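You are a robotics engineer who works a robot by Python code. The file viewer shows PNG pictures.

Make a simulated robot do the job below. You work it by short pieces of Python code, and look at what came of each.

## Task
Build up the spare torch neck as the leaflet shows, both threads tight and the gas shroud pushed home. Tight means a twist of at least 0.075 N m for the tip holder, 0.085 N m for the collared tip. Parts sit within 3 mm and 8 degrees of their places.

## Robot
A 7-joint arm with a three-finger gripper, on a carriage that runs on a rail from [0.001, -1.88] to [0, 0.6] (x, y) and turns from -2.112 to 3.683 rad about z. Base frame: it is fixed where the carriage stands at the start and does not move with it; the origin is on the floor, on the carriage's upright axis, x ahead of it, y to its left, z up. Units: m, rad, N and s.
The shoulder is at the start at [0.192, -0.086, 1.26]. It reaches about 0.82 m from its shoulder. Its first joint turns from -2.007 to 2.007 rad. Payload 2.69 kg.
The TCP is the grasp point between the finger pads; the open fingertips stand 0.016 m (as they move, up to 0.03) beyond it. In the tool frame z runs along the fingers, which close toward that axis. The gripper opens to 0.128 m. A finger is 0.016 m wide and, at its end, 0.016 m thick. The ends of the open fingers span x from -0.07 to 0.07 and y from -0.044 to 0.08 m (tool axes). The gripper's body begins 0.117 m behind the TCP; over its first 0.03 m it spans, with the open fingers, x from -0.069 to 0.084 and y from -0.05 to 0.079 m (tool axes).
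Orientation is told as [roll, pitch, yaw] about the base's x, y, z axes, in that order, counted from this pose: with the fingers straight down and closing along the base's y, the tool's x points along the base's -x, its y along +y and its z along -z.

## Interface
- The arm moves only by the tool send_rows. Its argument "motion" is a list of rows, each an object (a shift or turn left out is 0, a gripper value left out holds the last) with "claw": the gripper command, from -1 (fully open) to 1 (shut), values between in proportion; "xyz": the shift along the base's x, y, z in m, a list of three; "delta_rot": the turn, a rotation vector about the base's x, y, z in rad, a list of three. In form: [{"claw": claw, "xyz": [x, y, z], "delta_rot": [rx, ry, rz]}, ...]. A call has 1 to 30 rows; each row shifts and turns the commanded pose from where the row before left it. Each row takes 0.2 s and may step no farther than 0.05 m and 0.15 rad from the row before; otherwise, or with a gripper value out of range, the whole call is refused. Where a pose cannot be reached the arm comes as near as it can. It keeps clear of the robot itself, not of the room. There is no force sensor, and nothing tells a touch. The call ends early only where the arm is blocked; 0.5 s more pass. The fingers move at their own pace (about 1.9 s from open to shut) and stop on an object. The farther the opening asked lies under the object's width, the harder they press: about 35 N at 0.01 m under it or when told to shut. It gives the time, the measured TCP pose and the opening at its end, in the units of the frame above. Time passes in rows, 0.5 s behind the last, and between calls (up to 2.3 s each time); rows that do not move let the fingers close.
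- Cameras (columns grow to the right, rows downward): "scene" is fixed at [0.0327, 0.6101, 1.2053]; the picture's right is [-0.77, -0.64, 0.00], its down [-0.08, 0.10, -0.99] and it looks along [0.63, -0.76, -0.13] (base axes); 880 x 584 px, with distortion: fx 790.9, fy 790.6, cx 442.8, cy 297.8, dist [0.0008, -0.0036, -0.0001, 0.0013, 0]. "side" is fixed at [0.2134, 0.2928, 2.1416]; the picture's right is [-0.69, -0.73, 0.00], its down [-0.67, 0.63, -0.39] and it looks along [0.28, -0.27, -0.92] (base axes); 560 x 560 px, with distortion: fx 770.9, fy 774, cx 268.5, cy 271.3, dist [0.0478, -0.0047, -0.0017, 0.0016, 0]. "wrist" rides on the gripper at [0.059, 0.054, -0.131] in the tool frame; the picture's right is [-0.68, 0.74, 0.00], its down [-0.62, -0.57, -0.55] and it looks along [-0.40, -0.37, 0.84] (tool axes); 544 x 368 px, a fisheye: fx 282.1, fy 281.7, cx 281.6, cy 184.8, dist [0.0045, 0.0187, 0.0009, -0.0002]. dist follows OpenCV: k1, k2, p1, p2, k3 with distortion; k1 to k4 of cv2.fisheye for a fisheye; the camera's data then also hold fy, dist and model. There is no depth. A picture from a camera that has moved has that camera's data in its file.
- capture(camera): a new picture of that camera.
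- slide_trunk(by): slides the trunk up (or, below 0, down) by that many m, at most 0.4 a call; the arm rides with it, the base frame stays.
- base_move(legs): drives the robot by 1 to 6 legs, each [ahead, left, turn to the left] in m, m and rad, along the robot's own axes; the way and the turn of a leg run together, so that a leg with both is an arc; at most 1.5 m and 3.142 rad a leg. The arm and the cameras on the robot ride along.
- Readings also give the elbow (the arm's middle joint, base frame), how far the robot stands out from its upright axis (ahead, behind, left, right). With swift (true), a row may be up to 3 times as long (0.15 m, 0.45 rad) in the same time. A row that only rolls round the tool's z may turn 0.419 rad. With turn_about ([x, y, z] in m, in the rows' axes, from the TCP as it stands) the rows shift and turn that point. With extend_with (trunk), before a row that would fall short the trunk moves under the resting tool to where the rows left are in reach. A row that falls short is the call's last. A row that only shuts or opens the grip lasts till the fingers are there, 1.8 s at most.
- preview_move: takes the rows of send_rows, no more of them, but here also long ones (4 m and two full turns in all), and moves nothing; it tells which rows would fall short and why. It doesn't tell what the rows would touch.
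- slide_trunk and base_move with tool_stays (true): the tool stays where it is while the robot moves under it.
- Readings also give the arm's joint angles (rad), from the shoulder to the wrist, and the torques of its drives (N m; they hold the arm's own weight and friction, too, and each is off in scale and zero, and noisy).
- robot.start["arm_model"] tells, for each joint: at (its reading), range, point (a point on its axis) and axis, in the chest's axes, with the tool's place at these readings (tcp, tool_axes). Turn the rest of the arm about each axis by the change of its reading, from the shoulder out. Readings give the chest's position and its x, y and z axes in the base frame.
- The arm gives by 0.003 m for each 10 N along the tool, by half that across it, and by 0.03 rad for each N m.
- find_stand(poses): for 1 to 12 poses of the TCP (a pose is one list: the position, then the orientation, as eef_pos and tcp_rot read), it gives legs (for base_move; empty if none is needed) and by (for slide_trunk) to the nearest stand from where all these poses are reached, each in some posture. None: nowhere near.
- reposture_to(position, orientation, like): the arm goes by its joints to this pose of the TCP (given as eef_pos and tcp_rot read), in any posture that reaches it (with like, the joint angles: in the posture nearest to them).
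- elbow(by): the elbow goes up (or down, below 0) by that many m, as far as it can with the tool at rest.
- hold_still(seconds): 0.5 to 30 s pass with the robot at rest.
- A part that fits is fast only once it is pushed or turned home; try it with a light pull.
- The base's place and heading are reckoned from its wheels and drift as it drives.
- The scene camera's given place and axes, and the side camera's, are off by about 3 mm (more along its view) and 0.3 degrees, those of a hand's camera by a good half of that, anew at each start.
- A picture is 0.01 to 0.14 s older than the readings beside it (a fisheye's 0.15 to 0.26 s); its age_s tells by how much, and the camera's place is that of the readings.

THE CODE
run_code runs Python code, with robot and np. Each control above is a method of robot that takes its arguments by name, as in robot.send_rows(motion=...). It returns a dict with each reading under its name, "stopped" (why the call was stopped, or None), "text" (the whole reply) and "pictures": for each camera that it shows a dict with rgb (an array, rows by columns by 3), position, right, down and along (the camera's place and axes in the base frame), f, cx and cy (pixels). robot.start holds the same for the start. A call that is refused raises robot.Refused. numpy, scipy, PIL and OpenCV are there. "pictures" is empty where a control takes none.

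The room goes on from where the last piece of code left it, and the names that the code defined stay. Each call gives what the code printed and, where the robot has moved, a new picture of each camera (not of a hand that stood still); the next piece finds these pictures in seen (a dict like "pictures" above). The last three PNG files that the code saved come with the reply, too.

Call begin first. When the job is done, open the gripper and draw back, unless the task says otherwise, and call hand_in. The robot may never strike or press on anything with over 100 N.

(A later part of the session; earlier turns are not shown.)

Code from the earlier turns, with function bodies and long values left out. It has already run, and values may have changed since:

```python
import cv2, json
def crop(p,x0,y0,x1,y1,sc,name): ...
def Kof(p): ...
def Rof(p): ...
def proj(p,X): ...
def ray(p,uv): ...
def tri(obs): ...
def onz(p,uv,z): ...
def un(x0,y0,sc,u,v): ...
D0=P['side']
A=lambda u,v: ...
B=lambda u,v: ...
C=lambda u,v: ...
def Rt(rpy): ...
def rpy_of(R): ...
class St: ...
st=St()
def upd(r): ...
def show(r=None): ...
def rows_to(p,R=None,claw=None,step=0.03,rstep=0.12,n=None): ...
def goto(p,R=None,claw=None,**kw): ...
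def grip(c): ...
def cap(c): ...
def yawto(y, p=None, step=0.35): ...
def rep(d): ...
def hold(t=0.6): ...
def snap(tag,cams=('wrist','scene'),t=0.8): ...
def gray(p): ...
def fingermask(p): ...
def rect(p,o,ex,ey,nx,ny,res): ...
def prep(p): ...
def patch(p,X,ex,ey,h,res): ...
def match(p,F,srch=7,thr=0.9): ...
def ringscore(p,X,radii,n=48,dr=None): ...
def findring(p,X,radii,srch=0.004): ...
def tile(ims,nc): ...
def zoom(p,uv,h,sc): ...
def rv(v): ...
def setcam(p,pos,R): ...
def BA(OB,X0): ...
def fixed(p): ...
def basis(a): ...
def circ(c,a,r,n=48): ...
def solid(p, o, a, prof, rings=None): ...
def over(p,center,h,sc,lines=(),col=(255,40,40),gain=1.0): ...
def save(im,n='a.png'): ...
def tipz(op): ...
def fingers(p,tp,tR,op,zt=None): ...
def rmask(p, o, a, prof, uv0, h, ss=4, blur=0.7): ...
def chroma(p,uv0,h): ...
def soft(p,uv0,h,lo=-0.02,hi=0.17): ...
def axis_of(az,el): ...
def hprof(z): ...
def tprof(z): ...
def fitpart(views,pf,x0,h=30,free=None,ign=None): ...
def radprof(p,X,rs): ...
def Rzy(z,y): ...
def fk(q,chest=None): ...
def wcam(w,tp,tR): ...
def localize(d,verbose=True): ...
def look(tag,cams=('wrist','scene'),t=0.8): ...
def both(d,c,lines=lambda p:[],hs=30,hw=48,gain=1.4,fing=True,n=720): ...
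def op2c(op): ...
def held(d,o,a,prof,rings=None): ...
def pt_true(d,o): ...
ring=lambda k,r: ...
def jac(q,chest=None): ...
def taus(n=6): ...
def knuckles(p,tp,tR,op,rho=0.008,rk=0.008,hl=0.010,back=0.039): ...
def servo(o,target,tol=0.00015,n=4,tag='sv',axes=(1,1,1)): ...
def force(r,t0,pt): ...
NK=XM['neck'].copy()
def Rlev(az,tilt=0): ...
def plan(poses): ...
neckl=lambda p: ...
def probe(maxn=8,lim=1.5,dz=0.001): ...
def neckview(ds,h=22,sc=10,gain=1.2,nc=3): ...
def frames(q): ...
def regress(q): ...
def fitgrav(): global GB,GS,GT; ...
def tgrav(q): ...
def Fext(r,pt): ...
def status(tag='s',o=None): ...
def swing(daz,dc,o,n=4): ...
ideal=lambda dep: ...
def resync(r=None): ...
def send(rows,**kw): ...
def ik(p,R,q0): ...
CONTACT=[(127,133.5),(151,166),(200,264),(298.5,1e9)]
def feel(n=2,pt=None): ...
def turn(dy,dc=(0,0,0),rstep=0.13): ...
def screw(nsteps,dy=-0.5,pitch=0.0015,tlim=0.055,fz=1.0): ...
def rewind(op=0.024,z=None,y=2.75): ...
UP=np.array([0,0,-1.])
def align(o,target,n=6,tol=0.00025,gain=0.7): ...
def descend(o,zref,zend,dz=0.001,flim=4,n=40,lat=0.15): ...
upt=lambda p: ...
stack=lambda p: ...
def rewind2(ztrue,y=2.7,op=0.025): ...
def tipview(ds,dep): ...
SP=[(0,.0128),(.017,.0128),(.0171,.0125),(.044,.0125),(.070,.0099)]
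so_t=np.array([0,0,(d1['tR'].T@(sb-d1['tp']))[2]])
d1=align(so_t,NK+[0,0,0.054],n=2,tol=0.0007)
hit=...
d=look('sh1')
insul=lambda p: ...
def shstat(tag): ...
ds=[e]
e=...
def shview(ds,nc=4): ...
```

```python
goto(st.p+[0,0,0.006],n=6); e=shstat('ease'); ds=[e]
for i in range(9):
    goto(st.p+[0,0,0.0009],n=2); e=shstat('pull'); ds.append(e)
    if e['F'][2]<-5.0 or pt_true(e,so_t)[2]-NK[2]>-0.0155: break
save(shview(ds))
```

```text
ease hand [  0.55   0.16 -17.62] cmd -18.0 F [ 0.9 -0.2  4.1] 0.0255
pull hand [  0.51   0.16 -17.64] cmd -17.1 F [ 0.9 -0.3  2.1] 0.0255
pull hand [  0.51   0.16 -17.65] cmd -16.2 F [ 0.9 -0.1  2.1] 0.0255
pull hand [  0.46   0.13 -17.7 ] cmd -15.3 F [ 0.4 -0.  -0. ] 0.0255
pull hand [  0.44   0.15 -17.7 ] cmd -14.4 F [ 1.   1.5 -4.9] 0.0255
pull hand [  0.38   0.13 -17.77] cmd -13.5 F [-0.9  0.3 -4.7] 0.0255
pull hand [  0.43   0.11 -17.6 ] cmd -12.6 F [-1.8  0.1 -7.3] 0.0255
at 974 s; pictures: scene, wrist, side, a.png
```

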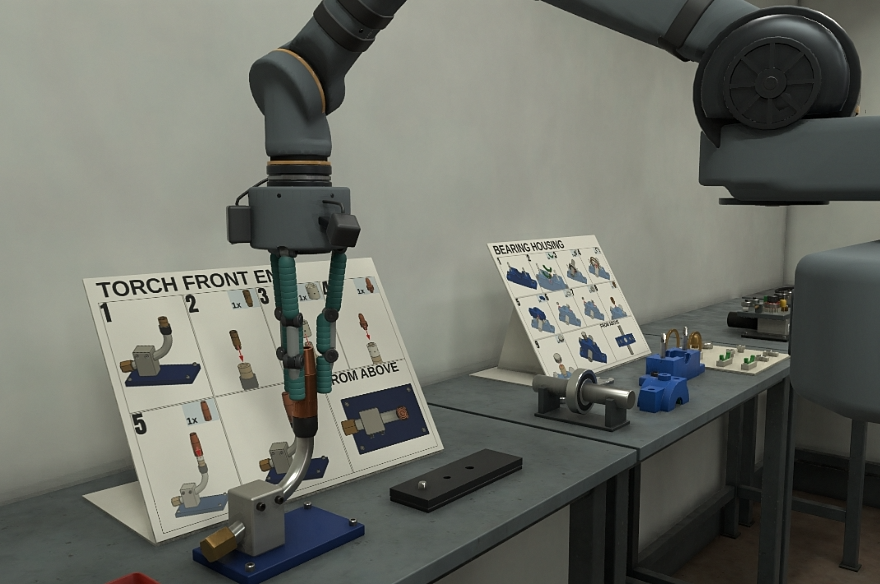

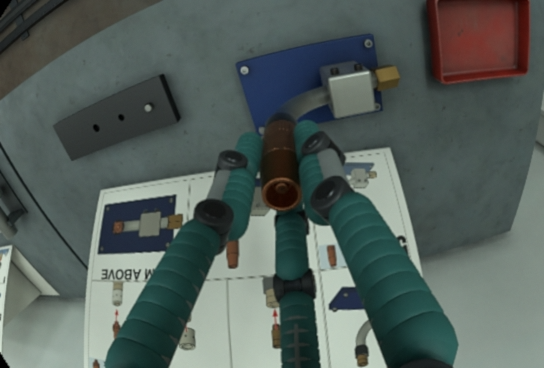

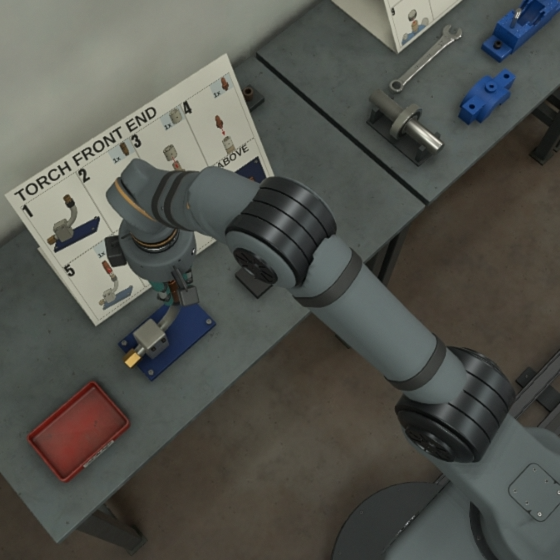

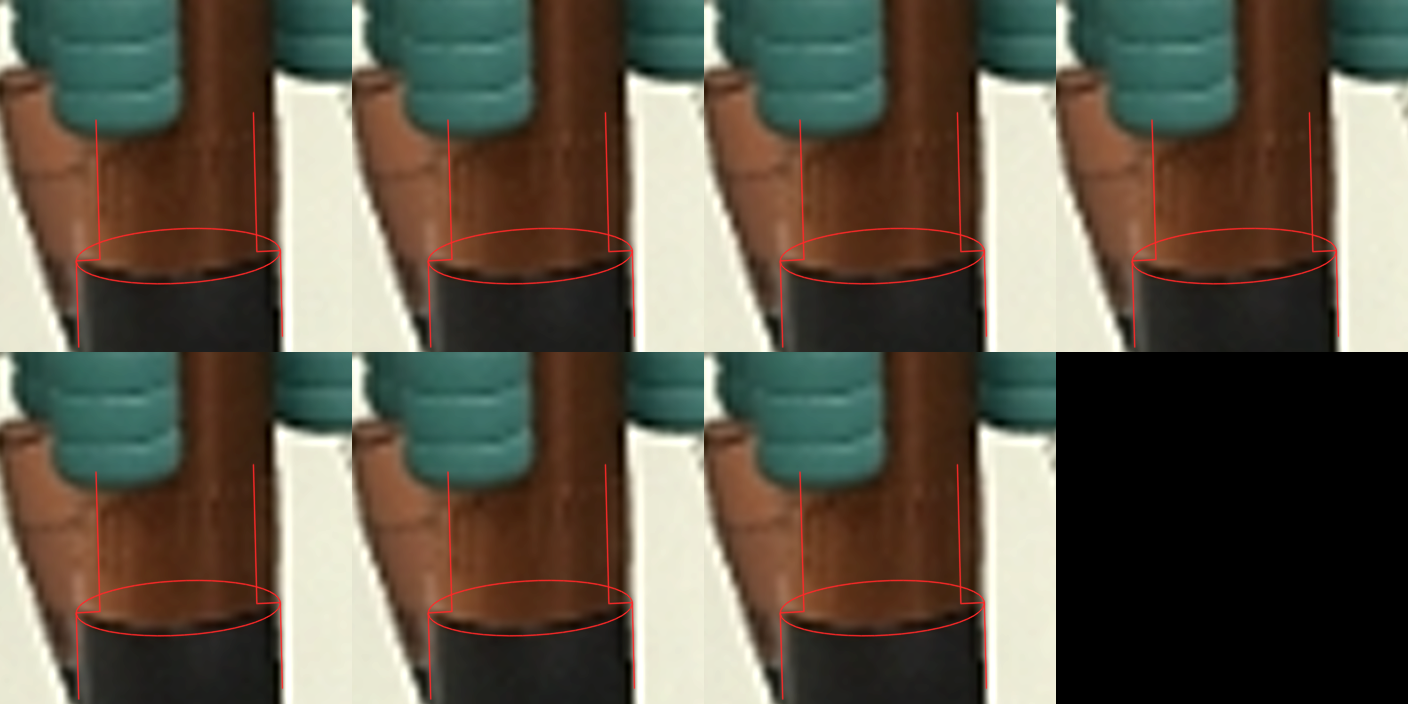

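```python
goto(st.p+[0,0,-0.008],n=8); e=shstat('press'); goto(st.p+[0,0,0.0048],n=5); e=shstat('ease')
grip(op2c(0.031)); grip(op2c(0.045)); goto(st.p+[0,0,0.075],step=0.007); d1=look('above')
grip(-1); goto([0.60,0.06,1.16],step=0.015); goto([0.45,-0.10,1.25],step=0.02); d=look('final',cams=('wrist','scene','side')); show()
sb2=NK-[0,0,0.0176]
save(np.hstack([over(d['S'],NK+[0,0,0.005],60,6,gain=1.15),over(d['S'],NK+[0,0,0.005],60,6,solid(d['S'],sb2,[0,0,1],SP,[0,4]),col=(0,255,255),gain=1.15)]))
save(np.hstack([over(d1['W'],NK+[0,0,.052],36,8,gain=1.7),over(d['D'],NK+[0,0,.03],36,8,gain=1.5)]),'b.png')
df=np.abs(cv2.GaussianBlur(gray(d['side']),(5,5),1)/gray(d['side']).mean()-cv2.GaussianBlur(gray(D0),(5,5),1)/gray(D0).mean())
save(np.hstack([D0['rgb'],d['side']['rgb'],np.repeat(np.clip(df*500,0,255).astype(np.uint8)[...,None],3,2)]),'c.png')
```

```text
press hand [  0.39   0.06 -17.62] cmd -20.6 F [-1.5 -0.5  9.4] 0.0255
ease hand [  0.45   0.16 -17.63] cmd -15.8 F [-0.1  0.1 -0.4] 0.0255
above n 35 med 0.09 true [ 644.89   91.35 1107.15] true-cmd [-0.98 -0.63 -2.28] true-read [ 0.59  0.75 -0.25] rot-cmd [-0.8 -3.5 -2. ] open 0.0443
final n 56 med 0.10 true [ 449.95 -100.46 1247.47] true-cmd [-0.05 -0.46 -2.53] true-read [ 0.55  0.94 -1.83] rot-cmd [-1.  -2.7 -2.2] open 0.1281
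t 989.7 pos [0.4494, -0.1014, 1.2493] rot [-0.002, -0.003, 0.497] open 0.1281 
 q [0.445, -0.309, -0.065, 1.96, -0.426, 1.475, -1.061] tau [0.23, 0.18, -6.14, -4.06, 0.04, 0.07, -0.01] cmd [ 0.45 -0.1   1.25] [0.  0.  0.5]
at 990 s; pictures: scene, wrist, side, a.png, b.png, c.png
```

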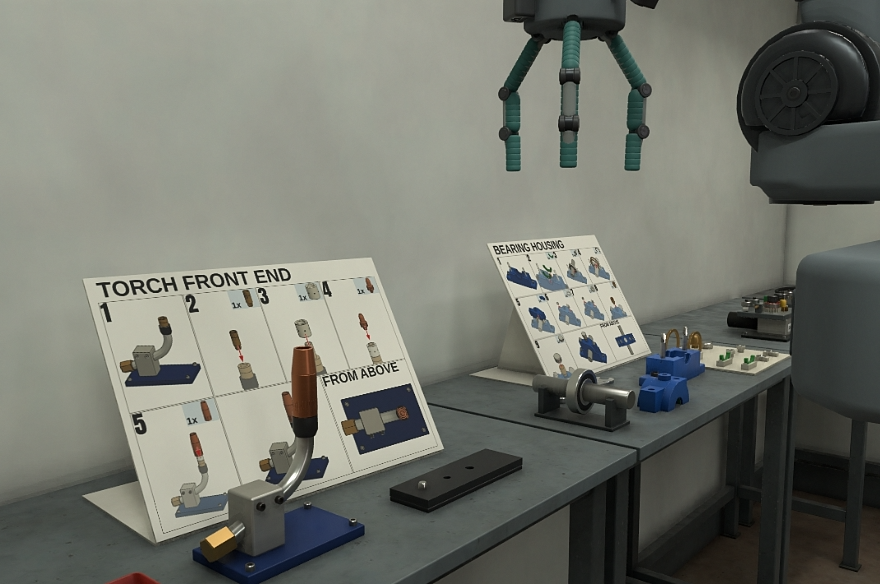

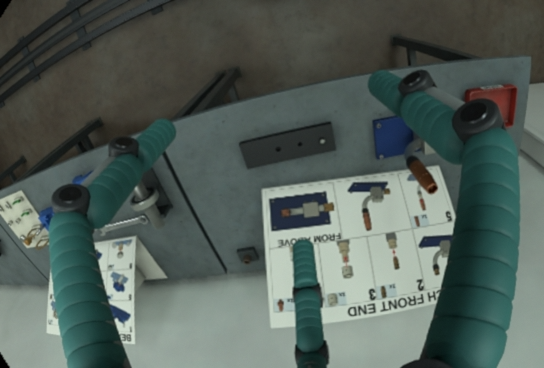

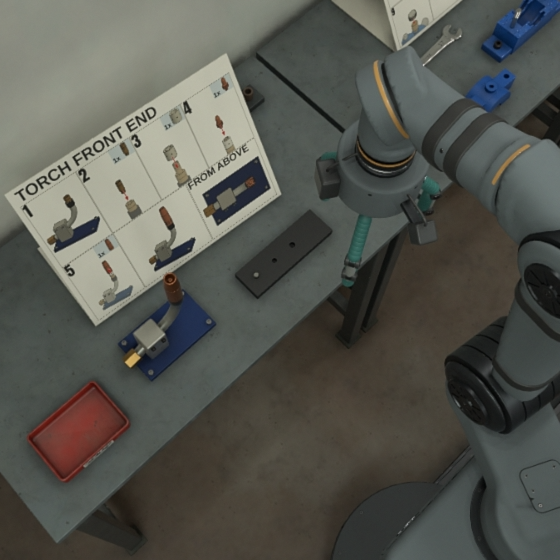

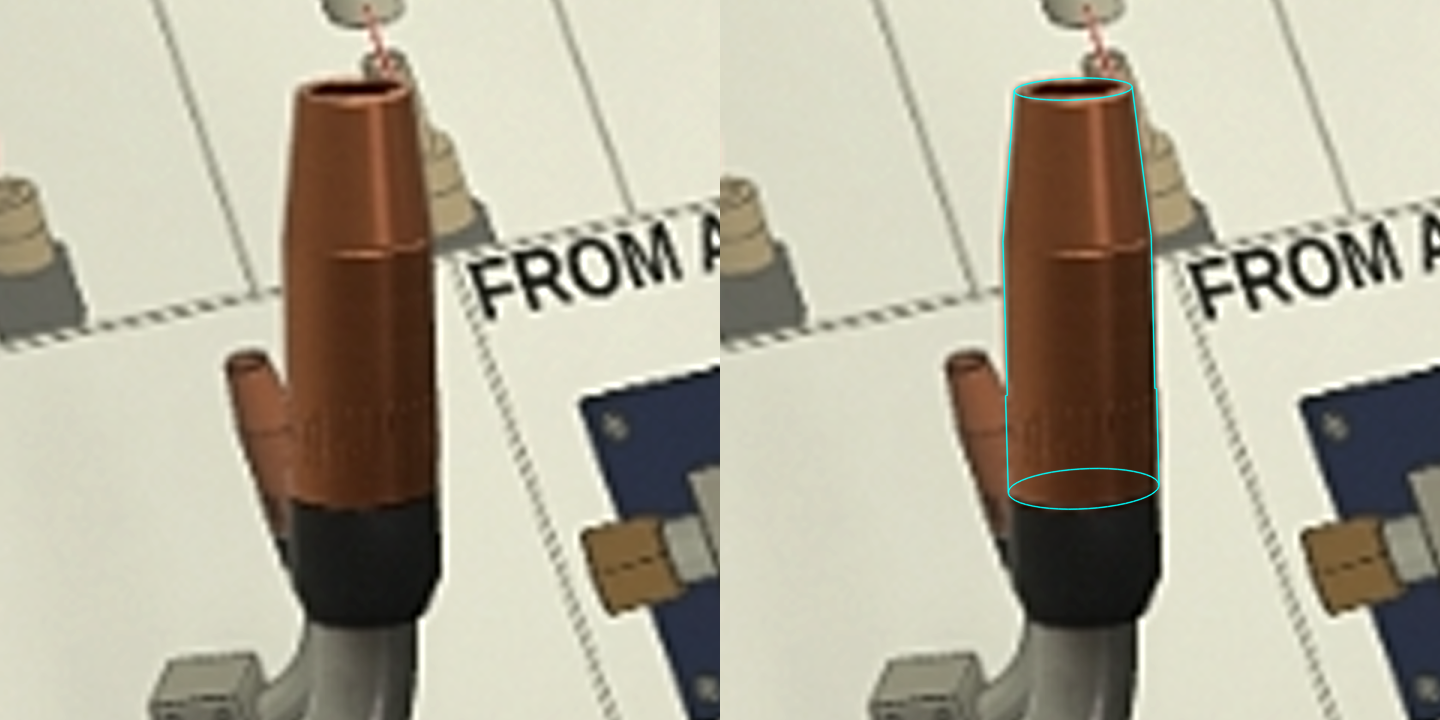

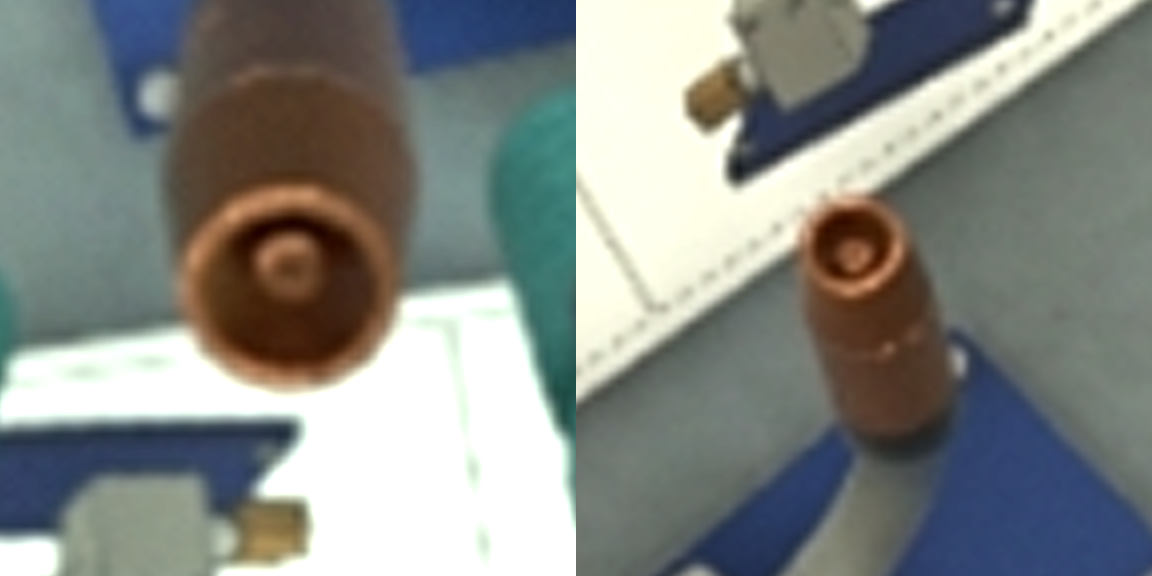

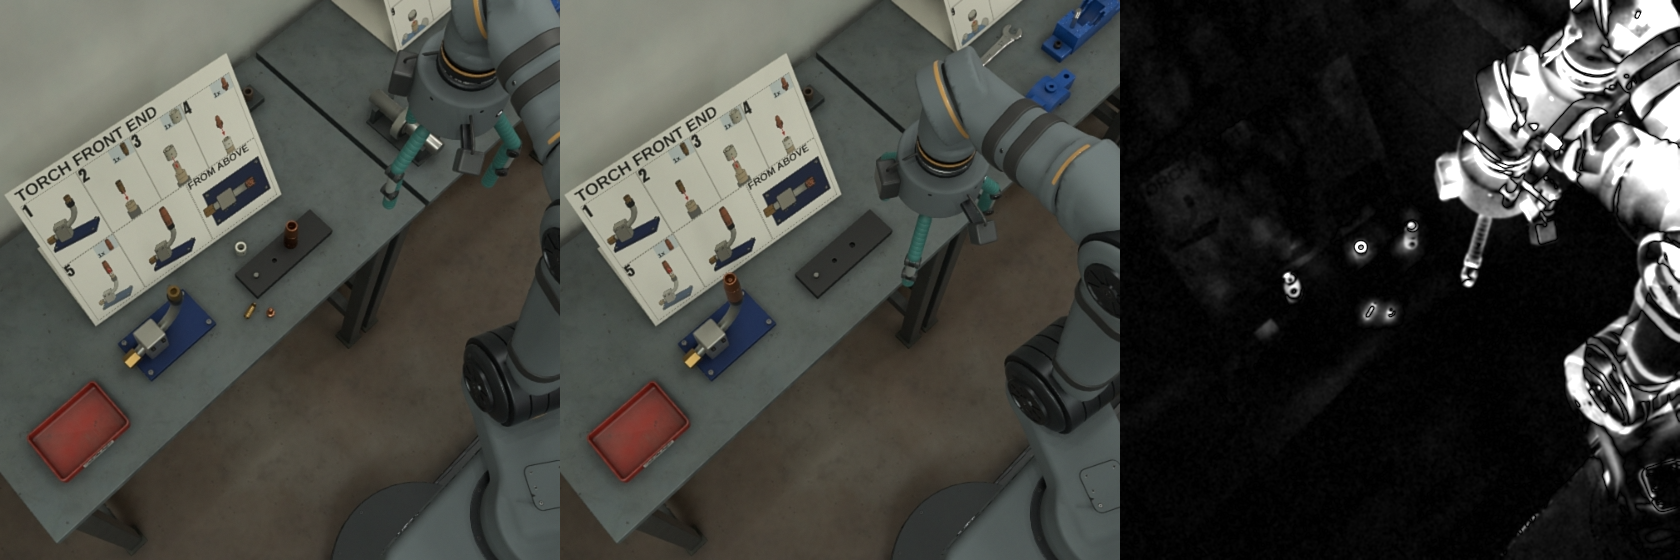

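Request:
hand_in()

```text
Handed in.
```

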